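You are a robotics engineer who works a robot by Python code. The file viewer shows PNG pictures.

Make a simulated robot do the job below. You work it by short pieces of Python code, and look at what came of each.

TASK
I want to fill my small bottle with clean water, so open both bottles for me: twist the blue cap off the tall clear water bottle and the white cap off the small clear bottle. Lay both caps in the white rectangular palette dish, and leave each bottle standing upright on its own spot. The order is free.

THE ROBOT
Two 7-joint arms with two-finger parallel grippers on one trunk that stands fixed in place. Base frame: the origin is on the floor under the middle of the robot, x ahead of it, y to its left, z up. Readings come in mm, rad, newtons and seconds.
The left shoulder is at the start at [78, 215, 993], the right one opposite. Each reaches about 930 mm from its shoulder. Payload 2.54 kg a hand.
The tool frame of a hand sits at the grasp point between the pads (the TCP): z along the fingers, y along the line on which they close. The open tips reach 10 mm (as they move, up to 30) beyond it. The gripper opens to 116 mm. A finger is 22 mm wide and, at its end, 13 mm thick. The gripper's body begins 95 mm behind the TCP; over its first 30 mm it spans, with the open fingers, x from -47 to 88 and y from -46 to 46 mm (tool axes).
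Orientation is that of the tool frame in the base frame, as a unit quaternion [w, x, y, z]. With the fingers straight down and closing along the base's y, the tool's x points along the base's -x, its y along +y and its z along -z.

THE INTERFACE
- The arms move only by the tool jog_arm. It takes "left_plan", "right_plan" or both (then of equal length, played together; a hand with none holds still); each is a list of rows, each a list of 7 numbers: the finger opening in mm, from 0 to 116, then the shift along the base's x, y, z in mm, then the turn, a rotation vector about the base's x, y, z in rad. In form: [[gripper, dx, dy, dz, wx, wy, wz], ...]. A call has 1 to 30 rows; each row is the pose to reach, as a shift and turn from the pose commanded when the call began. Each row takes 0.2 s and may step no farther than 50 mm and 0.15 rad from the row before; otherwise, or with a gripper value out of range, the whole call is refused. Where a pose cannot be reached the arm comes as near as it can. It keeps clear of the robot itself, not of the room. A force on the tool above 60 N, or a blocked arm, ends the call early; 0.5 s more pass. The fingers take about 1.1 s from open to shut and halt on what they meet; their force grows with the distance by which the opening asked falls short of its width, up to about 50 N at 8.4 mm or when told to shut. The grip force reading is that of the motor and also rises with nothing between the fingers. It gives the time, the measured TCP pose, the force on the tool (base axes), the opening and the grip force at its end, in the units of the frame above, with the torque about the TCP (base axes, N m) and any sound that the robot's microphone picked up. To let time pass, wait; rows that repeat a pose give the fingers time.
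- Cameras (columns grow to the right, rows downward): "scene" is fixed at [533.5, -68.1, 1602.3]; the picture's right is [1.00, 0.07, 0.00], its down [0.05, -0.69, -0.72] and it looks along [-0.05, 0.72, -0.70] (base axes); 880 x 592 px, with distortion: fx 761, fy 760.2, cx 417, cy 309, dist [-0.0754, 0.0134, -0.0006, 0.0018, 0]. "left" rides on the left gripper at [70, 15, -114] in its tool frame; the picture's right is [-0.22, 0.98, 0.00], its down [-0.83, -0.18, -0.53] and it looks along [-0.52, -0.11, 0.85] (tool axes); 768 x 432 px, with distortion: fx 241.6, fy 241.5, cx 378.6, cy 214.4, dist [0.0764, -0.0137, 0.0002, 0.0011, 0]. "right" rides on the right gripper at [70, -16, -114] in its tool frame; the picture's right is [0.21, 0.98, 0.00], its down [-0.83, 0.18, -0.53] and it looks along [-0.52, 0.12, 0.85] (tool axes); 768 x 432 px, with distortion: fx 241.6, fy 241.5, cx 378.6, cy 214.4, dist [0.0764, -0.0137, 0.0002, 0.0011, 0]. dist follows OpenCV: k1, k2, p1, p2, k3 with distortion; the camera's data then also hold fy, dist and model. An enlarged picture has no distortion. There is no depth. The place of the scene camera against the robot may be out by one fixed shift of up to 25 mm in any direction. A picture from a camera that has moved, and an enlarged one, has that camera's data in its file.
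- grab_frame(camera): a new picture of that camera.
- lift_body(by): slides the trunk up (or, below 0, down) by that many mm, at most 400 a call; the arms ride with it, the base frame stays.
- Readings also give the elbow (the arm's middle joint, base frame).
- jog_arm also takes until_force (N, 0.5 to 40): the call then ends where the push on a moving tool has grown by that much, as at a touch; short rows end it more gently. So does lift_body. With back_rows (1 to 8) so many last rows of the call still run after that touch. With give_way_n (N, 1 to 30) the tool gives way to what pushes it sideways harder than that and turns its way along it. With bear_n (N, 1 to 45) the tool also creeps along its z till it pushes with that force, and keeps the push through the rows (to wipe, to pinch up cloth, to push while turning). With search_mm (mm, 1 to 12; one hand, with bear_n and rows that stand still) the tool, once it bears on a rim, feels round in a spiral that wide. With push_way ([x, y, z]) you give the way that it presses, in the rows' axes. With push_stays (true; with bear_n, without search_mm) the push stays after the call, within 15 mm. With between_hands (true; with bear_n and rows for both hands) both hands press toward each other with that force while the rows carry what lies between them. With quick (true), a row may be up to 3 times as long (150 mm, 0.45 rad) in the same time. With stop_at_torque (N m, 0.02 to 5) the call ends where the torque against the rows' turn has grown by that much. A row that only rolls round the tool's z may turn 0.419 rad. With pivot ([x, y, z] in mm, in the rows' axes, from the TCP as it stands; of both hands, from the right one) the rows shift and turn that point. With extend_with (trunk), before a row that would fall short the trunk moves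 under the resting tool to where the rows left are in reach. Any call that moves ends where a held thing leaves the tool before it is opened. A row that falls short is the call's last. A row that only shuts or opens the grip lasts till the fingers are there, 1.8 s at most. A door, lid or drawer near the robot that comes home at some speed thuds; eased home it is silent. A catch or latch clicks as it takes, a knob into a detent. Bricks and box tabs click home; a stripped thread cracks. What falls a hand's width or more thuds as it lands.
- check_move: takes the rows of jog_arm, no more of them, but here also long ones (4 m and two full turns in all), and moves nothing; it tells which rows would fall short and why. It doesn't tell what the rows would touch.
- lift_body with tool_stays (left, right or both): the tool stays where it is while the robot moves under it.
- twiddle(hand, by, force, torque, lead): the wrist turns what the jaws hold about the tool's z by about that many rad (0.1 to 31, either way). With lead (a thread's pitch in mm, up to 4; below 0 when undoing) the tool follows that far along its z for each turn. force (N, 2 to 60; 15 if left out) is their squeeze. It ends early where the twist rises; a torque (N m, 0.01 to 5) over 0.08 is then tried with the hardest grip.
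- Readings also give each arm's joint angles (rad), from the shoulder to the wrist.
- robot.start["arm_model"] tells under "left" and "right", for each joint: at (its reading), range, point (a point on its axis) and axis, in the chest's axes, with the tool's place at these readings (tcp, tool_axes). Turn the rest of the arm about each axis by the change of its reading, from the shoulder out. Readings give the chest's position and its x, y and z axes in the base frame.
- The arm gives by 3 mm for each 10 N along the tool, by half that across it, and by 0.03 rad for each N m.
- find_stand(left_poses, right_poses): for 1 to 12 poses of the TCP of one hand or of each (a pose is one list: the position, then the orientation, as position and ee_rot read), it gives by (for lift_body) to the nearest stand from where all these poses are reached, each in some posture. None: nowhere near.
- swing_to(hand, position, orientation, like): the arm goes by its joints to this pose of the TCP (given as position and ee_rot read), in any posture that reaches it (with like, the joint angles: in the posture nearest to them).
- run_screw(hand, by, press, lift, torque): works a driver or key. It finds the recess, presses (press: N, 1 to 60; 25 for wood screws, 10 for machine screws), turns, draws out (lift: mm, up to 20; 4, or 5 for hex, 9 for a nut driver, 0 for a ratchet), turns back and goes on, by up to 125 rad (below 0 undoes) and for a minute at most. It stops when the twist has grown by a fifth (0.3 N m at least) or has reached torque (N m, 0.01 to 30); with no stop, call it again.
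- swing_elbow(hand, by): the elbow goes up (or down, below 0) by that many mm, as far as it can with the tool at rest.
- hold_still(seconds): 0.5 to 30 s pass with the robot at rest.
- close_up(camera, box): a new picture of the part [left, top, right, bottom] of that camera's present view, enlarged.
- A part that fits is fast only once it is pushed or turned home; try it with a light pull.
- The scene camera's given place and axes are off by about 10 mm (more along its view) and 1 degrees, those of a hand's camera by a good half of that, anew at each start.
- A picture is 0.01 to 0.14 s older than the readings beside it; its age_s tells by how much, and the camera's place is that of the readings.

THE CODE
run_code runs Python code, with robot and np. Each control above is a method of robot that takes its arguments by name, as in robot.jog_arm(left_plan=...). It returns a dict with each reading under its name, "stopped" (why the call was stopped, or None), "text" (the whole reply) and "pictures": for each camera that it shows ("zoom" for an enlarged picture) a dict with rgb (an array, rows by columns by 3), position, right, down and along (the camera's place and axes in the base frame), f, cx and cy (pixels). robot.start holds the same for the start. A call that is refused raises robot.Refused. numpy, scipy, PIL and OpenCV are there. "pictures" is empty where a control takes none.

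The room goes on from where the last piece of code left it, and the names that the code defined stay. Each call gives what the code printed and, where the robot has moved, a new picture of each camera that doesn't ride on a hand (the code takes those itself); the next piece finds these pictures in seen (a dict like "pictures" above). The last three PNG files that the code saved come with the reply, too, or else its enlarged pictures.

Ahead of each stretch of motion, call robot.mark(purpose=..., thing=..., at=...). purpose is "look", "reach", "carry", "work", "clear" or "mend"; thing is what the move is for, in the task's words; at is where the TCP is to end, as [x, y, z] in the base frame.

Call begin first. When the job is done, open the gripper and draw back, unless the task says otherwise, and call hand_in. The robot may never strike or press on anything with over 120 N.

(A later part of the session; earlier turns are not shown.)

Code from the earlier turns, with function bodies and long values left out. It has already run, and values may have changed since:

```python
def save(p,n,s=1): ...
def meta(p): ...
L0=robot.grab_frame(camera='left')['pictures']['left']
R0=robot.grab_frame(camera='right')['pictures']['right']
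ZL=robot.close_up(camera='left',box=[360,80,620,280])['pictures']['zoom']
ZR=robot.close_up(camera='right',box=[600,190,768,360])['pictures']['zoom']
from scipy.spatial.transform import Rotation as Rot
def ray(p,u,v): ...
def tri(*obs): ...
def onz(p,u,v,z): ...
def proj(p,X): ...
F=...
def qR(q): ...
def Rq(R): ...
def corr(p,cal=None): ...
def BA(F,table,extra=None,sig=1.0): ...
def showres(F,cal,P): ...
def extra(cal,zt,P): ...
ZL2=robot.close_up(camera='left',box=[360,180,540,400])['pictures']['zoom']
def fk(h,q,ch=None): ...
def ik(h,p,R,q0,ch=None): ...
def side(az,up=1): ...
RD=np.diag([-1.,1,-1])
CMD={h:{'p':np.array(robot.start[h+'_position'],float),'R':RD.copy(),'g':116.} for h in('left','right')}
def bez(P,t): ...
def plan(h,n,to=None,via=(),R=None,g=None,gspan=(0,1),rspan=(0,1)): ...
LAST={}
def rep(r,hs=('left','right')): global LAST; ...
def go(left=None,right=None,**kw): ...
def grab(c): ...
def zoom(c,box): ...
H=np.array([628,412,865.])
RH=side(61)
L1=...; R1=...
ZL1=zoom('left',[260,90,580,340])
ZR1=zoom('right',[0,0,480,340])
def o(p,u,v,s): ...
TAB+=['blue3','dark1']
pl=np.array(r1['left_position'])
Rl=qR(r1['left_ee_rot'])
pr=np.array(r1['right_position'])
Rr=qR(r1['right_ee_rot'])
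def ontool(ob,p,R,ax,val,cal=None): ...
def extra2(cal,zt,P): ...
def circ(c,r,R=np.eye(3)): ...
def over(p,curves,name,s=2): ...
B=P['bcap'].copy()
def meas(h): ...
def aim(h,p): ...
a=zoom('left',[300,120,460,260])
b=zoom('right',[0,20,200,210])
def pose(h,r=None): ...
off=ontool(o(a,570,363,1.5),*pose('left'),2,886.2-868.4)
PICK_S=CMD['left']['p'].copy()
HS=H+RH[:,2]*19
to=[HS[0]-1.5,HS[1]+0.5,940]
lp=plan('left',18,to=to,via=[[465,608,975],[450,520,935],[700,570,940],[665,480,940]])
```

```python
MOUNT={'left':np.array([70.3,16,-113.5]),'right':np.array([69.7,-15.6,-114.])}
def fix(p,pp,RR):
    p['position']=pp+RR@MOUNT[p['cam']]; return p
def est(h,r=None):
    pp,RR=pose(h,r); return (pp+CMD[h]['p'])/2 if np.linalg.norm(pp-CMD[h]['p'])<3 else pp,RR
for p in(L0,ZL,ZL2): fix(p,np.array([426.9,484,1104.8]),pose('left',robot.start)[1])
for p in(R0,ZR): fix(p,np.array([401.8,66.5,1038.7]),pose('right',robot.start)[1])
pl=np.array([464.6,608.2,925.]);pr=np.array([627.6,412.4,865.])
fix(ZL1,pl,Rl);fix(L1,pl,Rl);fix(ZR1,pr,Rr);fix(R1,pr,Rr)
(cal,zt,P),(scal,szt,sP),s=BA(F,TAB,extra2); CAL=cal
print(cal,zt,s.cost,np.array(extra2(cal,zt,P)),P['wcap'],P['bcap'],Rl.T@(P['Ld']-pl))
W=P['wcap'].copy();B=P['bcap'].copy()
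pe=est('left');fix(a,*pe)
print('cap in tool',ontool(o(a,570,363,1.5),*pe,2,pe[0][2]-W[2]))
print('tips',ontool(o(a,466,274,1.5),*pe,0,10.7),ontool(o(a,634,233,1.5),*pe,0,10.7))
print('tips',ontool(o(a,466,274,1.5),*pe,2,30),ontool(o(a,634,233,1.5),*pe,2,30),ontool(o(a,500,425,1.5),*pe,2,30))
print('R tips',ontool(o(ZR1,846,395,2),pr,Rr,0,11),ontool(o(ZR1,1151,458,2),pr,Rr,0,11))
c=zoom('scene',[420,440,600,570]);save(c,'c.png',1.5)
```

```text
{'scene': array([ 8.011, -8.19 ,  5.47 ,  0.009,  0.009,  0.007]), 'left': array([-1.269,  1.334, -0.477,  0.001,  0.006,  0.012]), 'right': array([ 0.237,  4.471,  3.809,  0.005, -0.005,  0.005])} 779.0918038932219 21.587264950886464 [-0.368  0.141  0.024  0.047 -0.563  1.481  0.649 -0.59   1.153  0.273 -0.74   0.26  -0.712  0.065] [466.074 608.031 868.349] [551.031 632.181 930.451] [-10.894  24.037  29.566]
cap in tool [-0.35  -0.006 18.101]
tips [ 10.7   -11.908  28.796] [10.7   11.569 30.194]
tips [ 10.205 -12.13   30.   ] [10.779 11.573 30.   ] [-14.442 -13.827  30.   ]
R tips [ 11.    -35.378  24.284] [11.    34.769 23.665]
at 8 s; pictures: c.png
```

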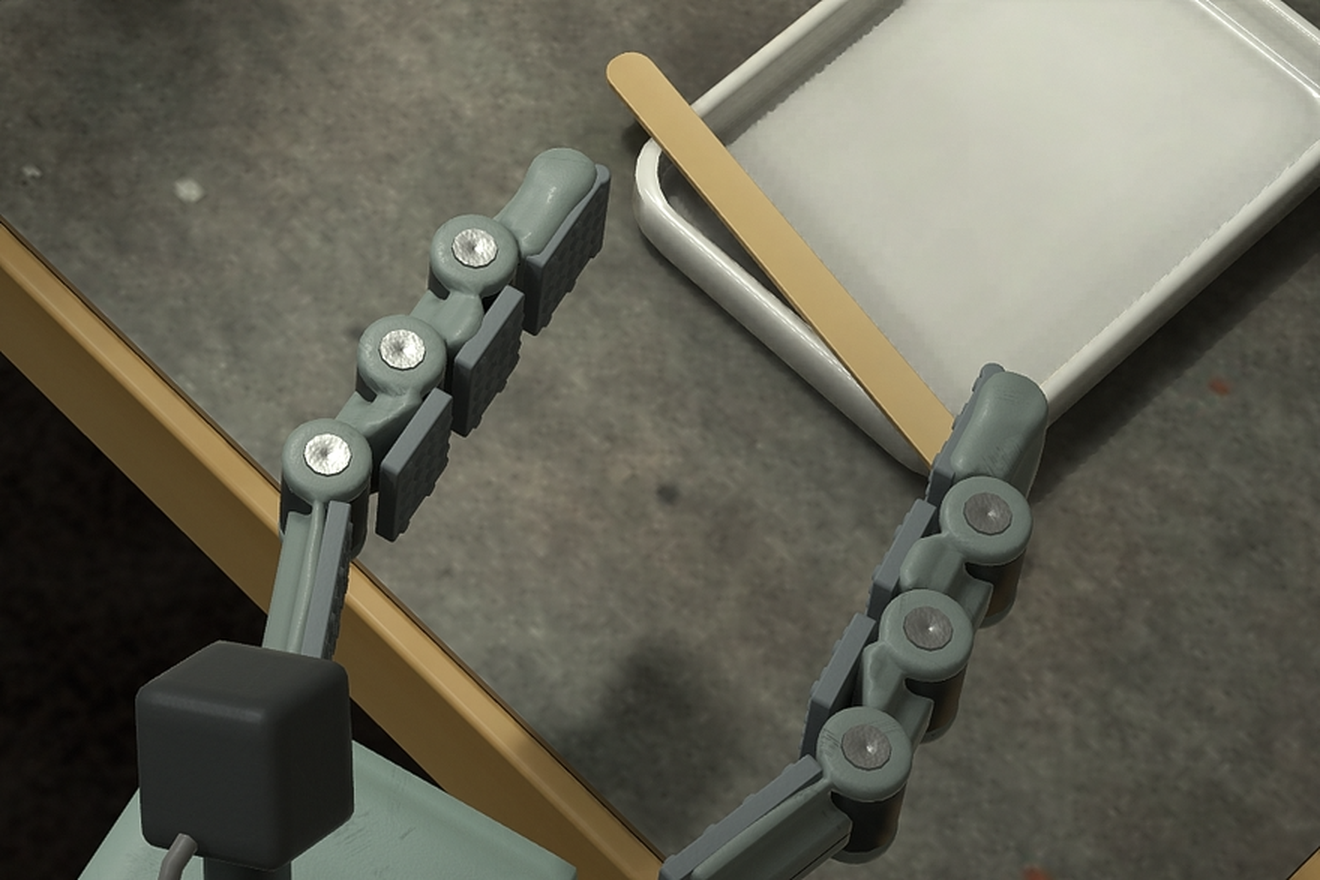

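```python
to=[HS[0]-0.7,HS[1]+0.3,940]
n=17
lp=plan('left',n,to=to,via=[[465,608,975],[450,520,935],[690,550,940],[660,472,940]])
rp=plan('right',n,g=44,gspan=(0.85,1))
robot.mark(purpose='carry',thing='small clear bottle',at=[float(x) for x in to])
r=go(lp,rp)
a=fix(zoom('left',[280,100,480,280]),*est('left'));save(a,'a.png',1.5)
b=fix(zoom('right',[260,20,520,300]),*est('right'))
pL=est('left')[0]
over(b,[circ(pL-[0,0,18.2+27],16),circ(pL-[0,0,18.2+89],16),circ(pL-[0,0,18.2+17],12)],'b.png',1.5)
```

```text
t 11.3 stopped: None chest [47.5, 0.6, 994.7]
  left [637.4, 428.4, 939.3] [0.0, -0.001, 1.0, -0.001] F [-0.4, 0.3, -0.3] T [-0.01, 0.02, 0.01] w 23.0 gf 16.2 q [-0.85, 2.449, 0.656, 0.997, 2.229, -1.564, 0.047] el [295.9, 429.3, 1167.0]
  right [627.8, 413.2, 865.8] [-0.359, 0.608, 0.361, 0.61] F [0.2, 0.1, -0.4] T [-0.03, 0.03, -0.01] w 44.3 gf 0.0 q [1.532, -0.286, -1.953, 1.031, -0.792, -0.405, -0.579] el [407.1, -98.3, 974.9]
   {"left joints allow a turn about the tool's z of": [3.142, -2.967], "right joints allow a turn about the tool's z of": [4.363, -2.793]}
at 11 s; pictures: scene, a.png, b.png
```

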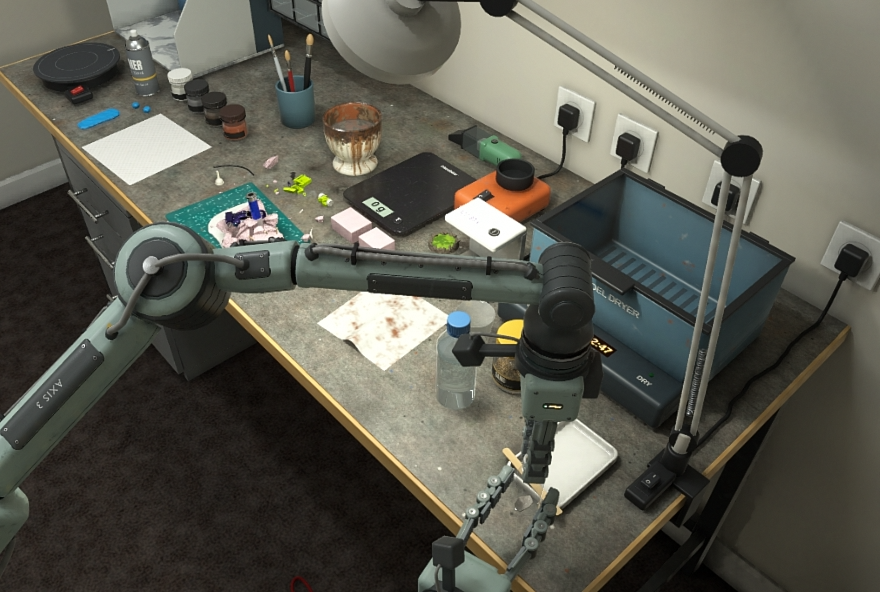

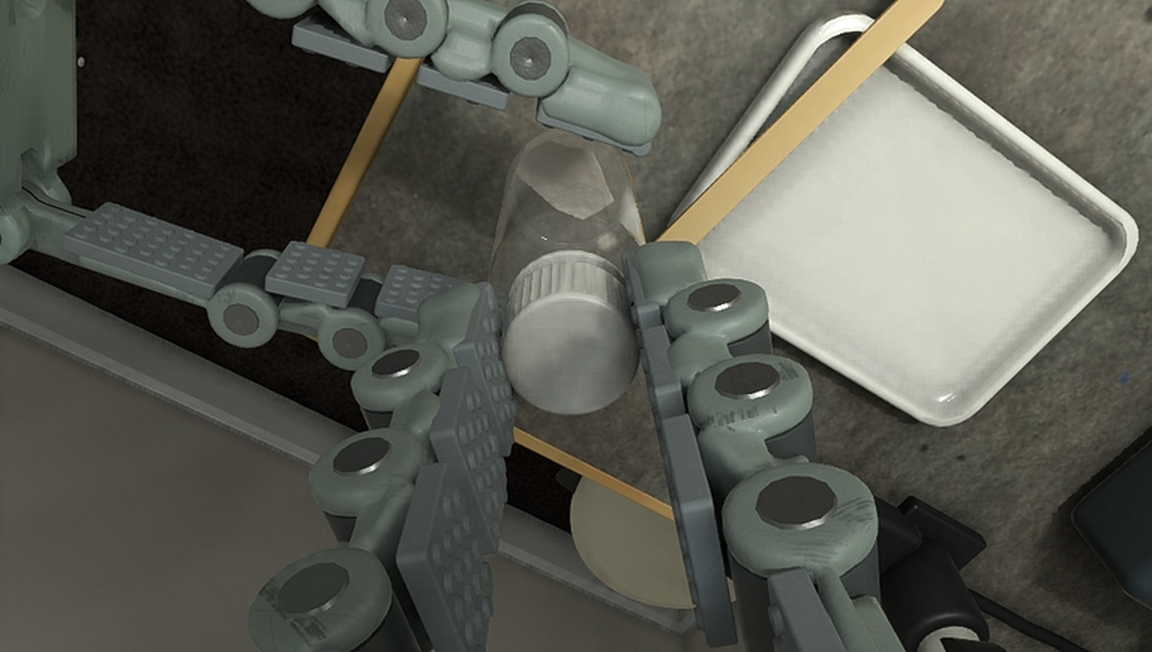

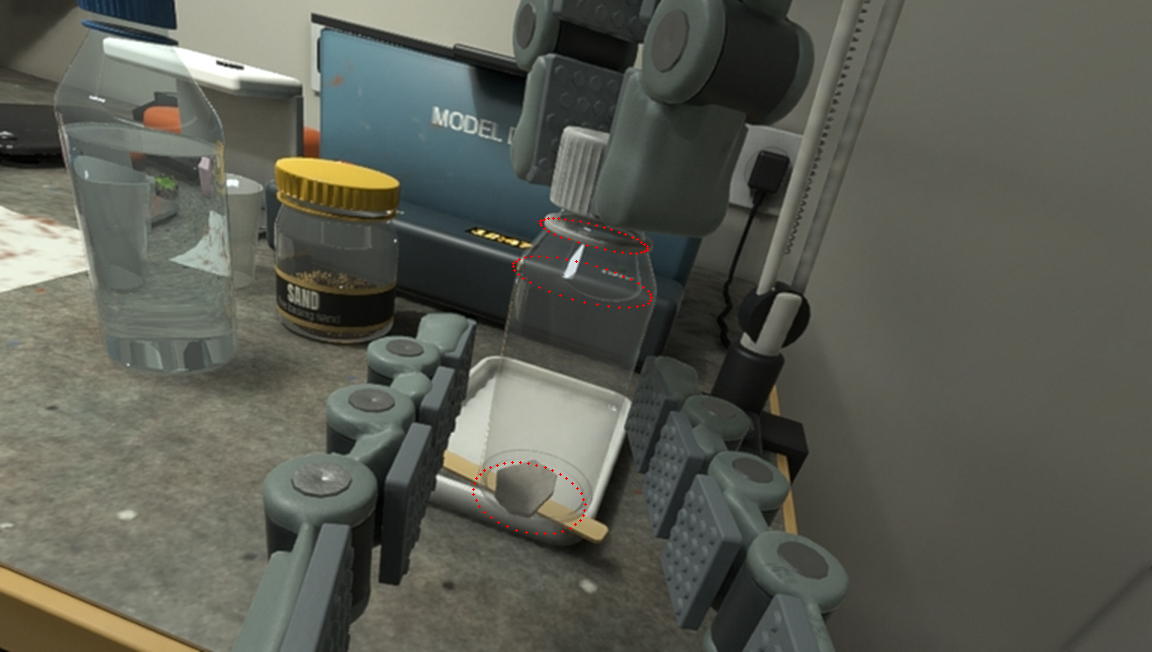

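```python
ZLd=a; peLd=est('left')
robot.mark(purpose='work',thing='white cap of the small clear bottle',at=[float(x) for x in CMD['left']['p']])
r=go(right=[[20,0,0,0,0,0,0]])
if 27<r['right_gripper_width']<34 and np.linalg.norm(r['left_ft_force'])<15:
    r=robot.twiddle(hand='left',by=-13,force=40,torque=1.5,lead=-3)
    rep(r); print(r['text'])
a=zoom('left',[280,100,480,280]);save(a,'a.png',1.5)
b=zoom('right',[260,20,520,300]);save(b,'b.png',1.5)
```

```text
t 12.5 stopped: None chest [47.4, 0.6, 994.7]
  left [637.1, 428.7, 939.3] [-0.002, 0.0, 1.0, -0.001] F [-1.0, -0.3, 0.6] T [0.02, 0.03, 0.0] w 23.0 gf 16.3 q [-0.85, 2.45, 0.654, 0.995, 2.229, -1.566, 0.045] el [295.9, 429.3, 1167.0]
  right [627.9, 412.3, 865.7] [-0.359, 0.609, 0.36, 0.609] F [2.0, -0.7, 0.4] T [-0.02, 0.07, 0.0] w 30.8 gf 48.6 q [1.532, -0.284, -1.953, 1.031, -0.791, -0.405, -0.579] el [407.1, -98.3, 974.9]
   {"right joints allow a turn about the tool's z of": [4.363, -2.793]}
t 29.3 stopped: it has come off its thread and is still held chest [47.4, 0.6, 994.8]
  left [637.0, 428.7, 947.2] [-0.003, 0.966, -0.258, 0.001] F [0.6, 0.8, 0.4] T [-0.01, 0.0, 0.01] w 23.0 gf 50.3 q [-0.81, 2.48, 0.576, 0.998, 2.286, -1.543, 2.651] el [291.2, 422.5, 1176.9]
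  right [627.6, 412.4, 867.3] [-0.358, 0.607, 0.361, 0.611] F [-0.6, -0.4, -0.4] T [0.05, 0.0, -0.01] w 30.8 gf 49.3 q [1.534, -0.286, -1.951, 1.033, -0.791, -0.408, -0.585] el [405.6, -96.9, 975.0]
   {'fingers rolled': -5.76, 'strokes': 3}
time_s: 29.3
left_position: [637.0, 428.7, 947.2]
left_ee_rot: [-0.003, 0.966, -0.258, 0.001]
left_ft_force: [0.6, 0.8, 0.4]
left_wrist_torque: [-0.01, 0.0, 0.01]
left_gripper_width: 23.0
left_grasp_force: 50.3
left_joint angles: [-0.81, 2.48, 0.576, 0.998, 2.286, -1.543, 2.651]
left_elbow: [291.2, 422.5, 1176.9]
right_position: [627.6, 412.4, 867.3]
right_ee_rot: [-0.358, 0.607, 0.361, 0.611]
right_ft_force: [-0.6, -0.4, -0.4]
right_wrist_torque: [0.05, 0.0, -0.01]
right_gripper_width: 30.8
right_grasp_force: 49.3
right_joint angles: [1.534, -0.286, -1.951, 1.033, -0.791, -0.408, -0.585]
right_elbow: [405.6, -96.9, 975.0]
trunk travel left (down, up): [-231.0, 58.0]
chest position: [47.4, 0.6, 994.8]
chest axes: [[1.0, 0.0, 0.0], [0.0, 1.0, 0.0], [0.0, 0.0, 1.0]]
fingers rolled: -5.76
strokes: 3
stopped: it has come off its thread and is still held
at 29 s; pictures: scene, a.png, b.png
```

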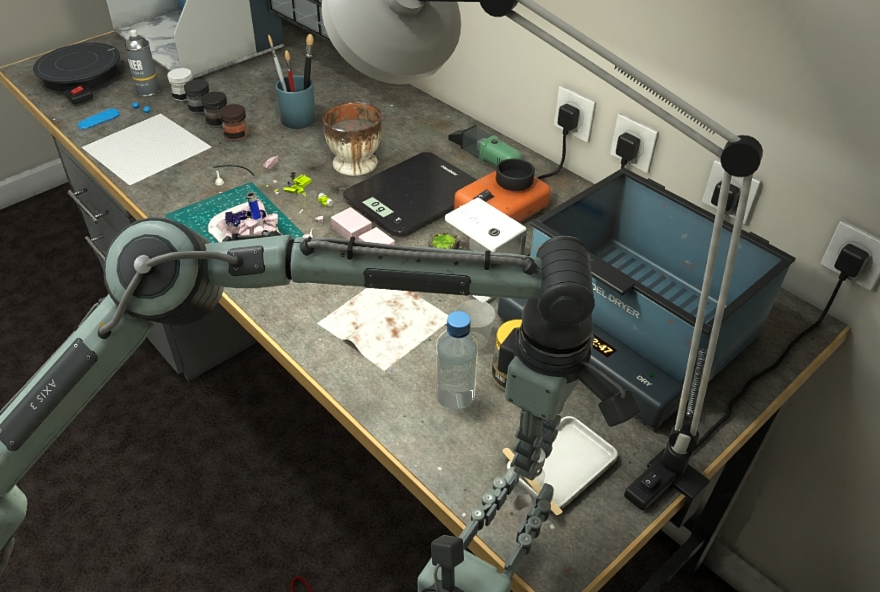

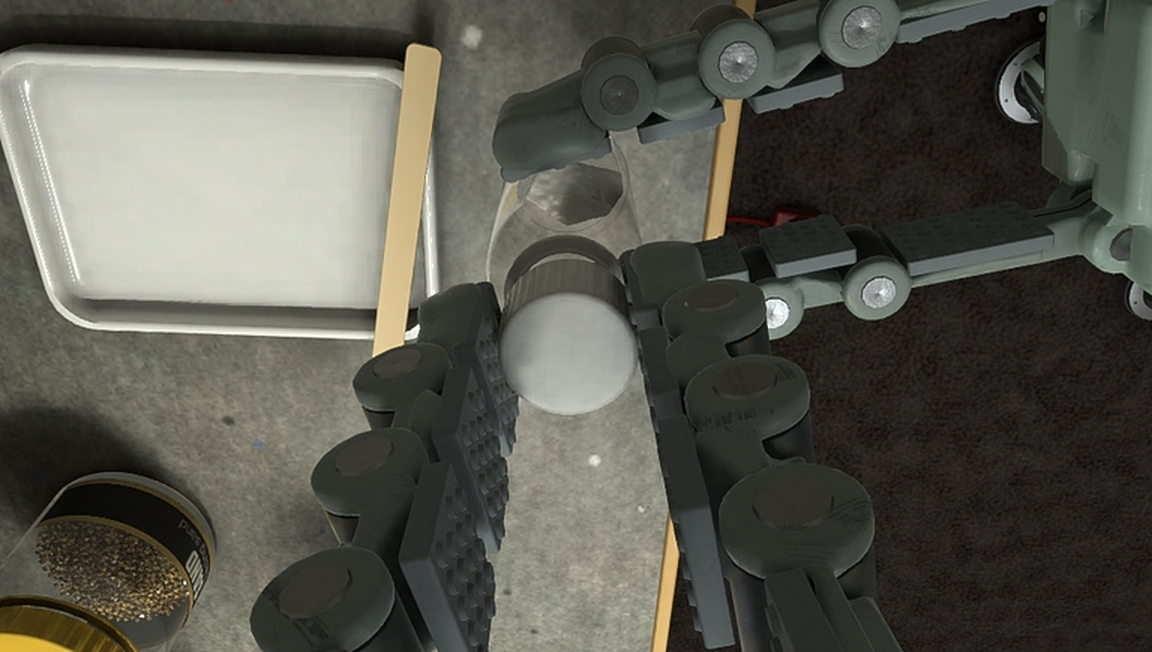

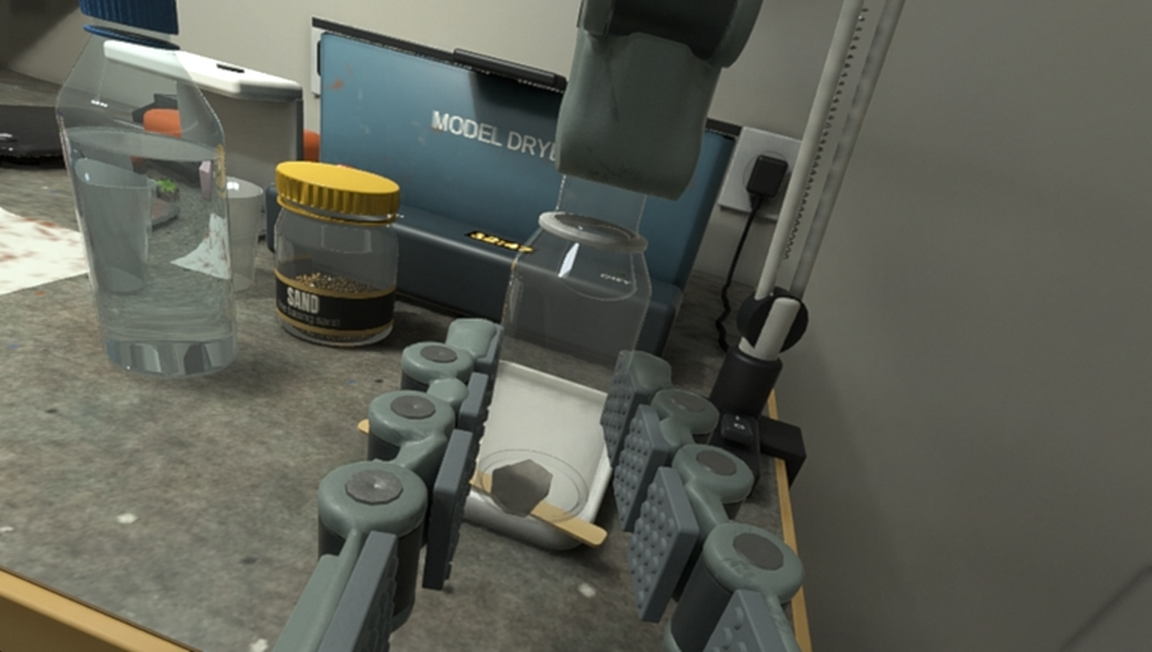

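```python
def yawR(d): return Rot.from_euler('z',d,degrees=True).as_matrix()@RD
def yaw_of(R): return np.degrees(Rot.from_matrix(R@RD.T).as_rotvec())
print(yaw_of(pose('left')[1]))
CMD['left'].update(p=np.array([636.6,428.9,947.7]),R=yawR(150.0),g=0.)
fix(a,*est('left')); ZLe=a
zr=792.5
e1=np.array([.695,.719,0]);e2=np.array([.719,-.695,0]);DC=np.array([691,521,0.])
def dish(X): return np.round([(X-DC)@e1,(X-DC)@e2],1)
def oz(ob,z): return onz(corr(ob[0]),ob[1],ob[2],z)
for n,ob in dict(a1=o(ZLe,60,44,1.5),a2=o(ZLe,380,58,1.5),b1=o(ZLe,110,330,1.5),b2=o(ZLe,360,340,1.5),end1=o(ZLe,3,150,1.5),end2=o(ZLe,42,285,1.5),st1=o(ZLe,404,70,1.5),st2=o(ZLe,375,330,1.5),near=o(ZLe,438,250,1.5),
  B1=o(ZLd,920,50,1.5),B2=o(ZLd,1110,200,1.5),E1=o(ZLd,1120,272,1.5),E2=o(ZLd,980,410,1.5),A1=o(ZLd,900,413,1.5),A2=o(ZLd,780,340,1.5)).items(): print(n,dish(oz(ob,zr)))
for n,ob in dict(f1=o(ZLe,200,298,1.5),f2=o(ZLe,55,200,1.5),f3=o(ZLd,1000,152,1.5)).items(): print(n,dish(oz(ob,783)))
d=zoom('right',[300,150,440,270]);save(d,'d.png',1.5)
```

```text
[ -0.155  -0.466 150.092]
a1 [42.1 47.4]
a2 [-48.5  45.9]
b1 [ 50.9 -43.6]
b2 [-33.5 -45.4]
end1 [67.8 16.8]
end2 [ 69.  -27.5]
st1 [-55.2  42.8]
st2 [-38.9 -41.5]
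near [-61.9 -12.2]
B1 [-33. -48.]
B2 [ 46.8 -46. ]
E1 [ 68.3 -31.5]
E2 [67.7 29.4]
A1 [44.4 44.7]
A2 [-9.8 43.7]
f1 [ 22.2 -35.4]
f2 [62.1 -1.8]
f3 [ 12.5 -39.3]
at 29 s; pictures: d.png
```

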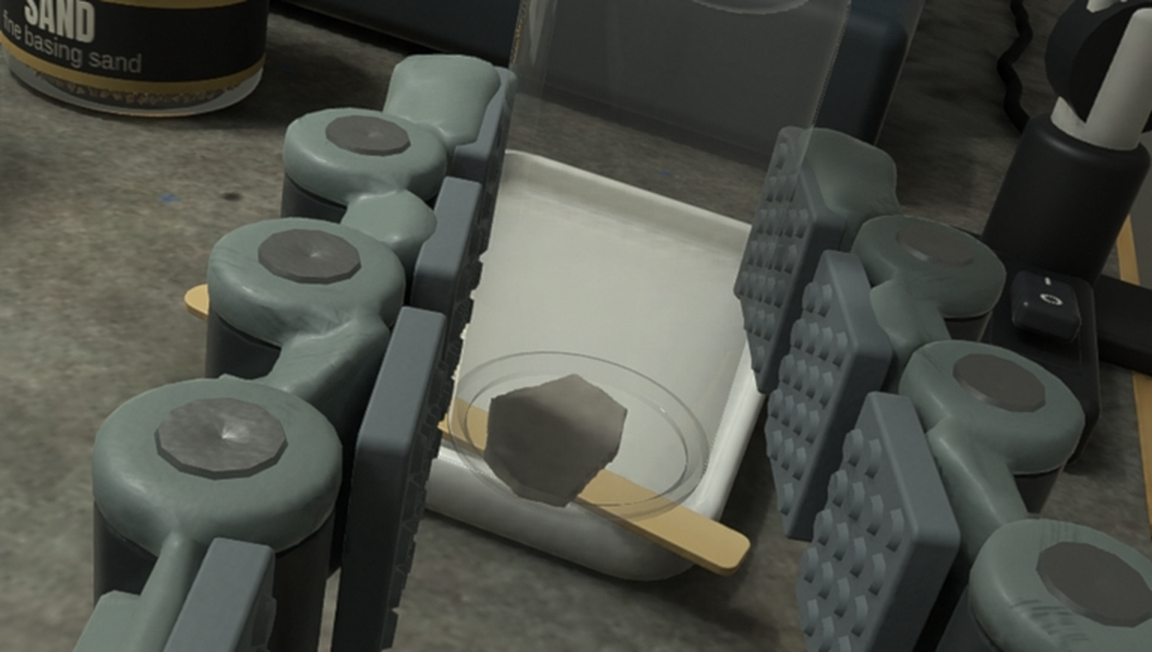

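```python
def tilted(yaw,tilt,az):
    a=np.radians(az); return Rot.from_rotvec(np.radians(tilt)*np.array([np.sin(a),-np.cos(a),0])).as_matrix()@yawR(yaw)
Rw=tilted(136,6,26); print(Rw[:,2])
capW=DC+10*e1+19*e2+[0,0,782]
tcpW=capW-Rw[:,2]*32.2; print(tcpW)
p0=CMD['left']['p']
lp=plan('left',14,to=tcpW+[0,0,10],via=[p0+[0,0,25],p0+[0,0,45],[tcpW[0],tcpW[1],1000],[tcpW[0],tcpW[1],930]],R=Rw,rspan=(0.12,0.9))
for row in lp: print(p0+row[1:4])
c=robot.check_move(left_plan=lp)['text'];print(c)
if 'every row is in reach' in c:
    robot.mark(purpose='carry',thing='white cap',at=[float(x) for x in tcpW])
    r=go(lp)
    a=fix(zoom('left',[250,80,510,300]),*est('left'));save(a,'a.png',1.5)
    b=fix(zoom('right',[260,20,520,300]),*est('right'));save(b,'b.png',1.5)
```

```text
[ 0.094  0.046 -0.995]
[708.586 513.51  814.024]
[636.617 428.921 951.313]
[637.524 429.986 961.296]
[643.621 437.152 973.252]
[655.813 451.483 978.999]
[670.615 468.881 976.383]
[685.046 485.841 964.715]
[696.227 498.984 944.951]
[703.05  507.003 920.847]
[706.5   511.058 896.148]
[707.966 512.781 873.142]
[708.459 513.361 853.287]
[708.573 513.494 837.753]
[708.586 513.509 827.637]
[708.586 513.51  824.024]
left hand would fall short: row 7, 8, 9 (row 7: joint 1, 2 at its end (1 is at the shoulder); short by 17.0 mm and 0.017 rad; another posture of the arm reaches the last pose; with extend_with the robot looks for a place from which the rows are in reach)
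at 29 s; pictures: scene
```

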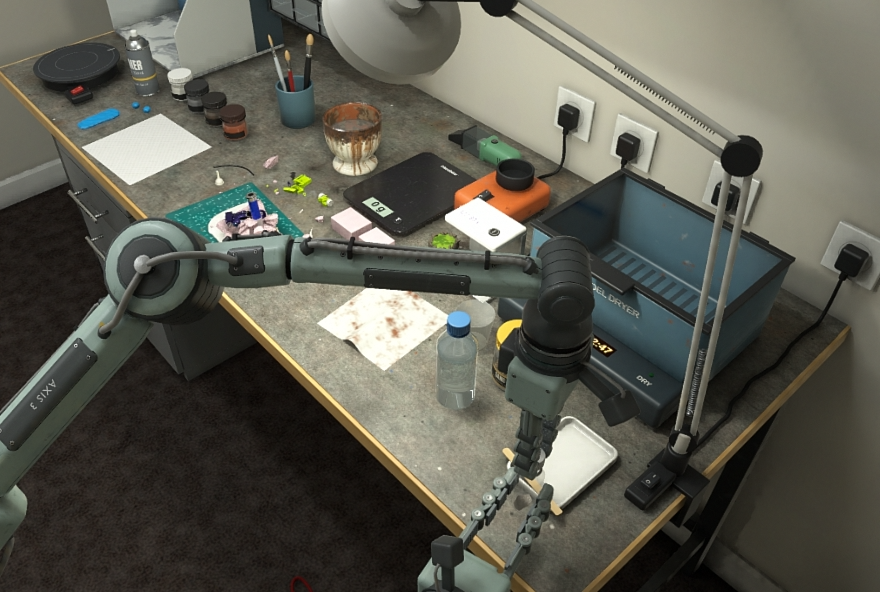

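```python
Rw=tilted(136,7,26)
tcpW=capW-Rw[:,2]*32.2; print(tcpW)
lp=plan('left',14,to=tcpW+[0,0,10],via=[p0+[0,0,20],p0+[0,0,35],[690,495,985],[700,505,900]],R=Rw,rspan=(0.08,0.5))
for row in lp:
    p=p0+row[1:4];R=Rot.from_rotvec(row[4:]).as_matrix()@CMD['left']['R'];print(p,p+32*R[:,2],np.linalg.norm(p-235*R[:,2]-[77.5,215.5,994.8]))
c=robot.check_move(left_plan=lp)['text'];print(c)
if 'every row is in reach' in c:
    robot.mark(purpose='carry',thing='white cap',at=[float(x) for x in tcpW])
    r=go(lp)
    a=fix(zoom('left',[250,80,510,300]),*est('left'));save(a,'a.png',1.5)
    b=fix(zoom('right',[260,20,520,300]),*est('right'));save(b,'b.png',1.5)
```

```text
[708.084 513.265 813.96 ]
[636.618 428.922 950.896] [636.618 428.922 918.896] 628.2350385718208
[637.585 430.116 959.658] [637.585 430.116 927.658] 632.217147968484
[643.944 437.934 968.318] [644.244 438.124 936.32 ] 640.8572640497113
[654.956 451.388 968.492] [655.901 451.956 936.511] 650.1321953371976
[666.935 465.902 960.721] [668.651 466.872 928.782] 657.3488602208059
[678.026 479.195 946.652] [680.607 480.555 914.785] 661.1612736749796
[687.219 490.058 928.217] [690.725 491.767 896.455] 661.4030450354807
[694.234 498.186 907.531] [697.739 499.896 875.769] 665.9980620684499
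[699.284 503.894 886.51 ] [702.789 505.603 854.748] 668.5573939880057
[702.792 507.738 866.734] [706.297 509.448 834.973] 669.8864906825652
[705.185 510.278 849.509] [708.69  511.988 817.747] 670.6141952887631
[706.783 511.933 835.961] [710.288 513.643 804.199] 671.1088978793674
[707.747 512.92  827.119] [711.252 514.63  795.358] 671.4724920310871
[708.084 513.265 823.96 ] [711.589 514.974 792.199] 671.6210366525621
every row is in reach
t 32.5 stopped: None chest [47.5, 0.6, 994.4]
  left [707.9, 513.2, 825.4] [-0.051, 0.927, -0.37, 0.044] F [0.1, 0.3, 0.0] T [-0.01, 0.01, 0.02] w 23.0 gf 49.6 q [-1.155, 2.543, 0.457, 0.632, 2.445, -1.283, 2.145] el [353.2, 404.0, 1096.3]
  right [627.6, 412.4, 867.3] [-0.358, 0.606, 0.361, 0.612] F [-0.1, -0.2, -1.0] T [-0.01, 0.0, -0.02] w 30.8 gf 49.3 q [1.534, -0.286, -1.951, 1.033, -0.791, -0.408, -0.585] el [405.6, -96.9, 975.0]
   {"left joints allow a turn about the tool's z of": [5.061, -0.873]}
at 33 s; pictures: scene, a.png, b.png
```

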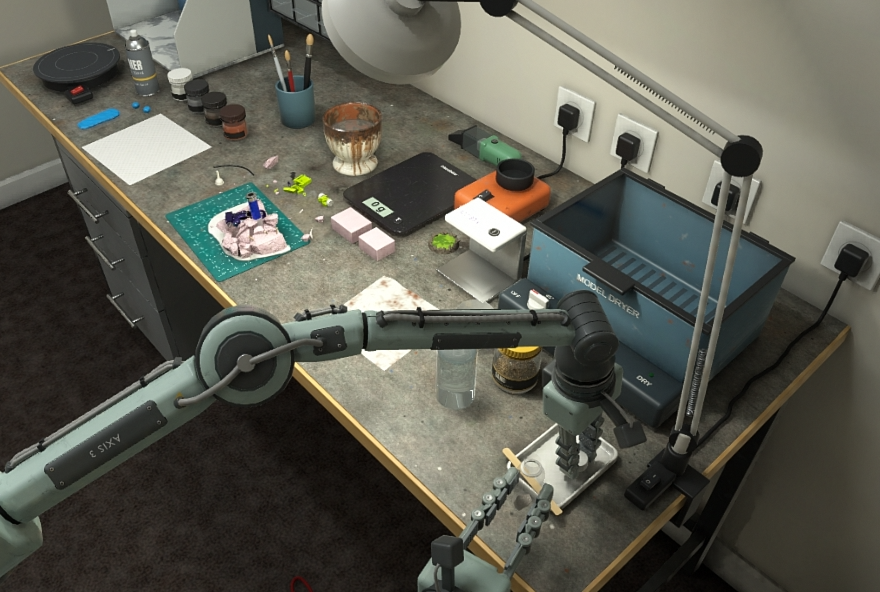

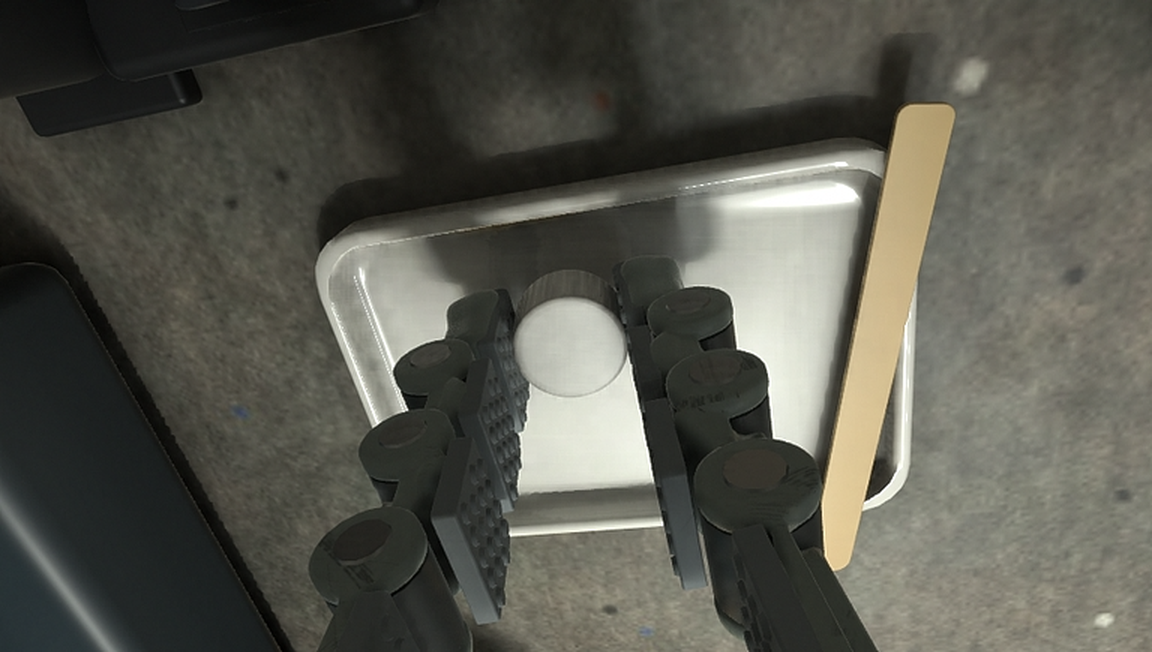

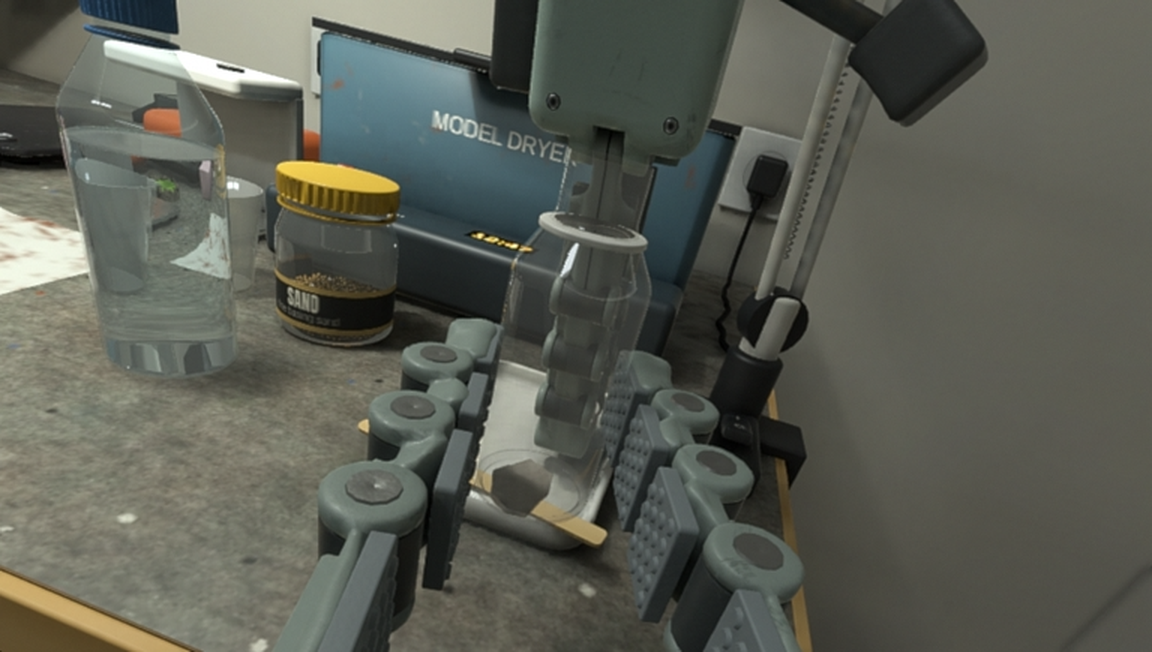

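```python
r=go([[CMD['left']['g'],0,0,-z,0,0,0] for z in (4,7,8.5,10,11.5,13)],until_force=2)
d=fix(zoom('right',[340,50,460,170]),*est('right'))
c0=np.array([636.8,428.7,0])
over(d,[circ(c0+[0,0,920],10.5),circ(c0+[0,0,905],12)],'d.png',1.5)
```

```text
t 34.0 stopped: stopped in row 5 (left hand): the force on the tool changed by as much as was asked; the commanded pose now lies on the row's line, as far along as the tool got chest [48.0, 0.1, 992.9]
  left [706.4, 513.5, 817.1] [-0.051, 0.927, -0.37, 0.044] F [-1.7, 0.3, 0.2] T [0.01, 0.0, 0.0] w 23.0 gf 49.4 q [-1.155, 2.557, 0.394, 0.644, 2.508, -1.253, 2.133] el [355.5, 402.3, 1094.8]
  right [627.6, 412.4, 867.4] [-0.358, 0.606, 0.362, 0.611] F [0.7, -0.2, 0.5] T [0.02, 0.0, 0.04] w 30.8 gf 49.2 q [1.536, -0.286, -1.951, 1.035, -0.787, -0.408, -0.586] el [405.6, -96.9, 975.0]
   {"left joints allow a turn about the tool's z of": [5.061, -0.873], 'stopped in row 5 (left hand)': "the force on the tool changed by as much as was asked; the commanded pose now lies on the row's line, as far along as the tool got"}
at 34 s; pictures: scene, d.png
```

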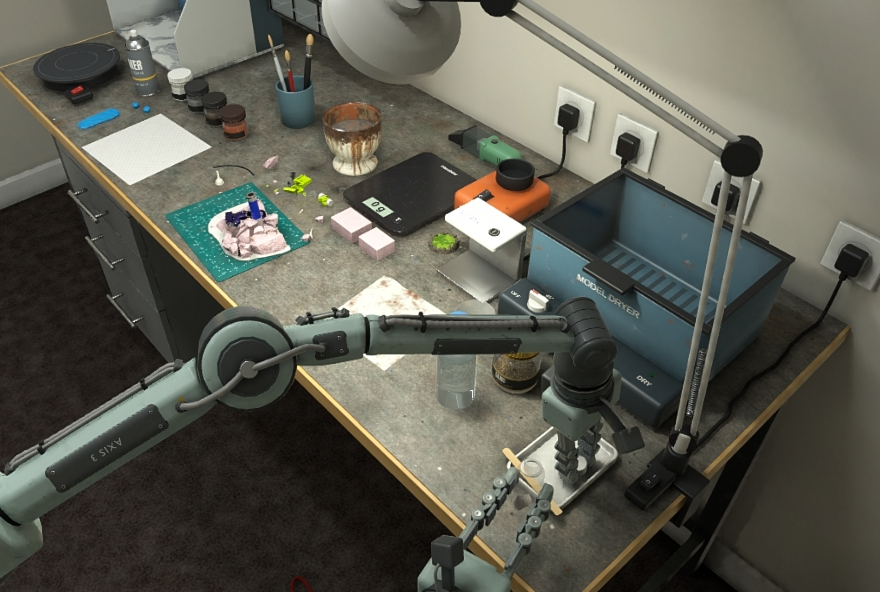

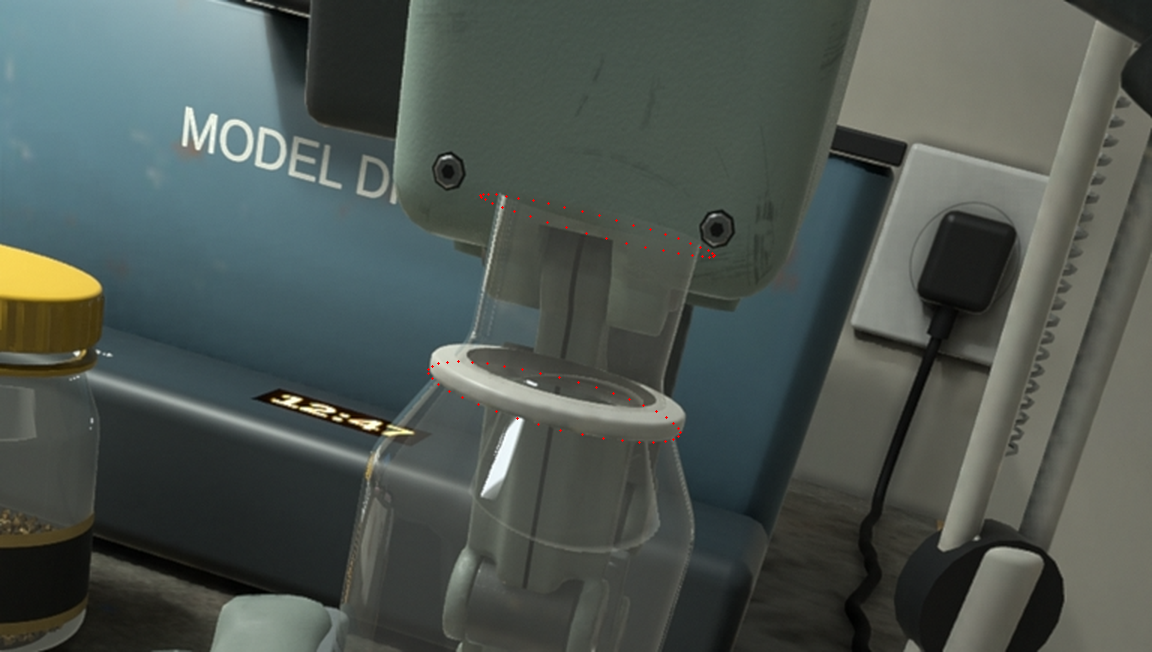

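```python
def relin(rows,t0=0.05,t1=0.95):
    # spread the turn evenly in time, with soft ends
    n=len(rows);rv=np.array(rows[-1][4:]);t=(np.arange(n)+.5)/n
    w=np.clip(np.minimum(t-t0,t1-t)/0.12,0,1);c=np.cumsum(w)/w.sum()
    return [r_[:4]+[float(x) for x in rv*c[i]] for i,r_ in enumerate(rows)]
CMD['left'].update(p=np.array([tcpW[0],tcpW[1],816.8]),R=Rw,g=33.)
p0=CMD['left']['p']; NK=np.array([636.5,428.9,939.5])
lp=[[33,0,0,0,0,0,0]]+relin(plan('left',21,to=NK+[0,0,16],via=[[700,505,900],[690,495,990],NK+[0,0,50],NK+[0,0,35]],R=RD,g=36),0.03,1.0)
for row in lp:
    p=p0+row[1:4];R=Rot.from_rotvec(row[4:]).as_matrix()@CMD['left']['R'];print(p,p+30*R[:,2],round(np.linalg.norm(p-235*R[:,2]-[77.5,215.5,994.8])))
print(robot.check_move(left_plan=lp)['text'])
```

```text
[708.084 513.265 816.8  ] [711.37  514.867 787.024] 671
[707.938 513.116 818.297] [711.224 514.719 788.52 ] 671
[707.517 512.686 822.59 ] [710.808 514.198 792.81 ] 671
[706.837 511.988 829.383] [710.123 513.306 799.593] 671
[705.889 511.011 838.372] [709.139 512.07  808.568] 672
[704.639 509.707 849.248] [707.819 510.513 819.428] 673
[703.022 507.987 861.685] [706.099 508.553 831.848] 674
[700.941 505.728 875.34 ] [703.884 506.069 845.486] 675
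[698.28  502.777 889.841] [701.06  502.914 859.97 ] 676
[694.908 498.966 904.776] [697.499 498.921 874.888] 677
[690.702 494.131 919.678] [693.082 493.931 889.773] 676
[685.562 488.136 934.014] [687.713 487.811 904.093] 675
[679.452 480.926 947.191] [681.359 480.506 917.254] 672
[672.437 472.564 958.566] [674.089 472.083 928.615] 668
[664.717 463.287 967.501] [666.108 462.78  937.538] 662
[656.655 453.532 973.414] [657.784 453.033 943.439] 655
[648.784 443.955 975.756] [649.655 443.499 945.772] 647
[641.965 435.616 973.899] [642.585 435.237 943.907] 639
[637.79  430.49  967.903] [638.172 430.22  937.907] 633
[636.626 429.055 961.34 ] [636.787 428.924 931.341] 631
[636.502 428.903 957.011] [636.541 428.868 927.011] 630
[636.5 428.9 955.5] [636.5 428.9 925.5] 630
every row is in reach
at 34 s; pictures: scene
```

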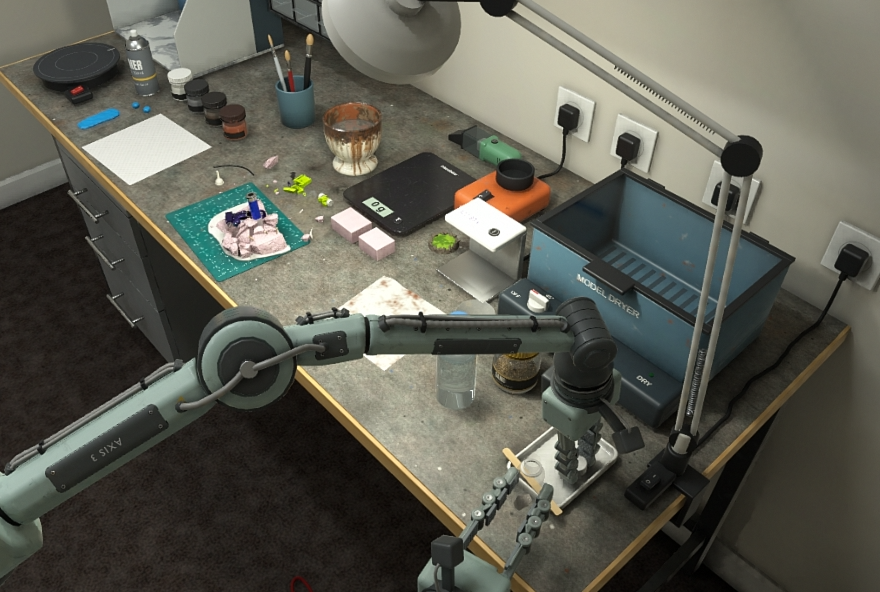

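```python
lp=relin(plan('left',23,to=NK,via=[[700,505,900],[690,495,990],NK+[0,0,55],NK+[0,0,40]],R=RD,g=33),0.06,0.97)
c=robot.check_move(left_plan=lp)['text'];print(c)
if 'every row is in reach' in c:
    robot.mark(purpose='clear',thing='white cap',at=[float(x) for x in p0])
    go([[33,0,0,0,0,0,0]])
    robot.mark(purpose='reach',thing='small clear bottle',at=[float(x) for x in NK])
    r=go(lp)
    a=fix(zoom('left',[280,100,480,280]),*est('left'));save(a,'a.png',1.5)
    b=fix(zoom('right',[260,20,520,300]),*est('right'));save(b,'b.png',1.5)
```

```text
every row is in reach
t 34.7 stopped: None chest [47.9, -0.0, 992.9]
  left [707.4, 512.7, 815.8] [-0.051, 0.927, -0.37, 0.044] F [0.3, 0.2, 1.3] T [0.0, 0.04, -0.02] w 32.8 gf 0.1 q [-1.152, 2.557, 0.393, 0.646, 2.506, -1.253, 2.135] el [355.2, 402.0, 1096.4]
  right [627.5, 412.3, 867.5] [-0.358, 0.606, 0.361, 0.611] F [-0.1, 0.6, -0.4] T [0.01, -0.03, 0.04] w 30.8 gf 48.9 q [1.536, -0.286, -1.951, 1.035, -0.787, -0.408, -0.586] el [405.6, -96.9, 975.0]
   {"left joints allow a turn about the tool's z of": [5.061, -0.873]}
t 39.6 stopped: None chest [47.4, -0.9, 992.6]
  left [636.5, 427.5, 938.8] [-0.001, -0.004, 1.0, -0.007] F [-0.5, 0.0, -0.4] T [0.05, 0.01, 0.01] w 33.1 gf 0.1 q [-0.89, 2.409, 0.773, 0.995, 2.15, -1.604, 0.079] el [296.9, 440.2, 1151.0]
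  right [627.6, 412.4, 867.5] [-0.358, 0.606, 0.361, 0.612] F [0.6, 0.1, -0.5] T [0.0, -0.02, 0.02] w 30.8 gf 48.7 q [1.538, -0.284, -1.951, 1.037, -0.785, -0.407, -0.586] el [407.8, -95.8, 975.6]
   {"left joints allow a turn about the tool's z of": [3.142, -2.967]}
at 40 s; pictures: scene, a.png, b.png
```

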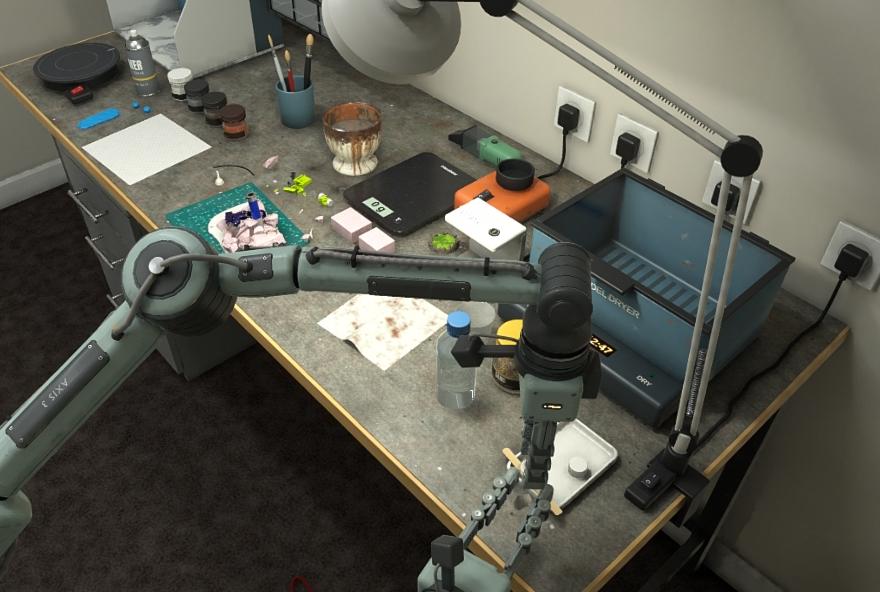

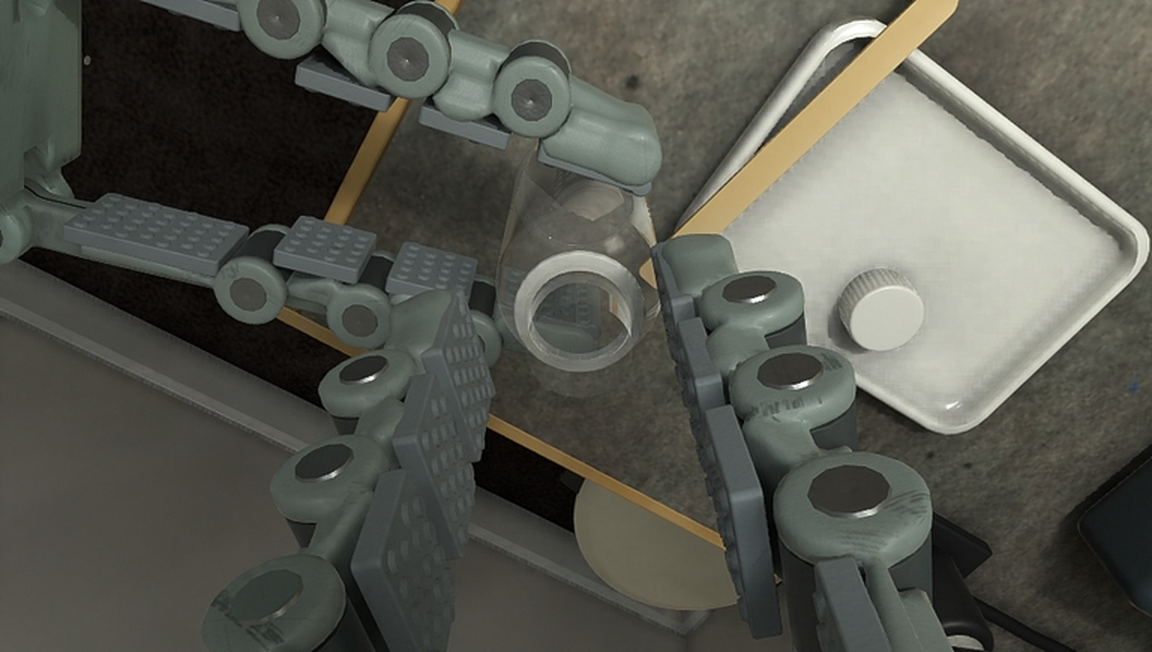

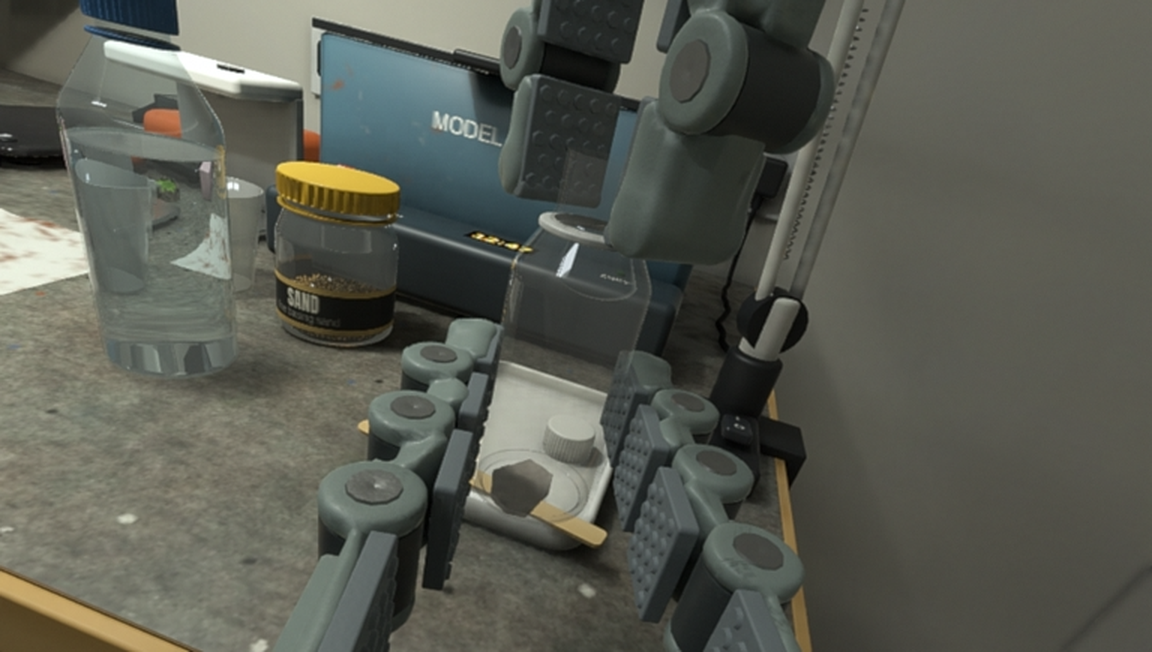

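```python
r=go([[13,0,0.8,1.0,0,0,0],[13,0,0.8,1.0,0,0,0]])
if 15<r['left_gripper_width']<25 and r['left_grasp_force']>12:
    robot.mark(purpose='carry',thing='small clear bottle',at=[float(x) for x in PICK_S])
    r=go(right=[[46,0,0,0,0,0,0]])
pL=est('left')[0]
b=fix(zoom('right',[260,20,520,300]),*est('right'))
over(b,[circ(pL-[0,0,18.2+27],16),circ(pL-[0,0,18.2+89],16),circ(pL-[0,0,18.2+17],12)],'b.png',1.5)
```

```text
t 40.2 stopped: None chest [47.4, -0.9, 992.6]
  left [635.5, 429.6, 940.2] [-0.001, -0.005, 1.0, -0.006] F [-0.2, 1.3, -0.1] T [0.02, -0.04, 0.0] w 17.4 gf 16.8 q [-0.892, 2.412, 0.773, 0.984, 2.15, -1.609, 0.073] el [296.7, 435.0, 1154.0]
  right [627.6, 412.2, 867.5] [-0.358, 0.606, 0.361, 0.611] F [-0.9, -1.7, -0.6] T [0.04, 0.04, -0.02] w 30.8 gf 48.8 q [1.538, -0.284, -1.951, 1.037, -0.785, -0.408, -0.586] el [407.8, -95.8, 975.6]
   {"left joints allow a turn about the tool's z of": [3.142, -2.967]}
t 41.0 stopped: None chest [47.4, -0.9, 992.6]
  left [635.5, 429.4, 940.2] [-0.001, -0.005, 1.0, -0.006] F [0.3, 0.5, -0.3] T [0.04, -0.01, 0.02] w 17.4 gf 19.7 q [-0.892, 2.412, 0.773, 0.986, 2.15, -1.609, 0.075] el [296.7, 435.0, 1154.0]
  right [627.6, 412.1, 867.5] [-0.359, 0.606, 0.362, 0.611] F [-0.1, -0.7, 0.1] T [0.02, 0.0, 0.01] w 45.6 gf 0.1 q [1.538, -0.284, -1.951, 1.037, -0.785, -0.408, -0.588] el [407.8, -95.8, 975.6]
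   {"right joints allow a turn about the tool's z of": [4.363, -2.793]}
at 41 s; pictures: scene, b.png
```

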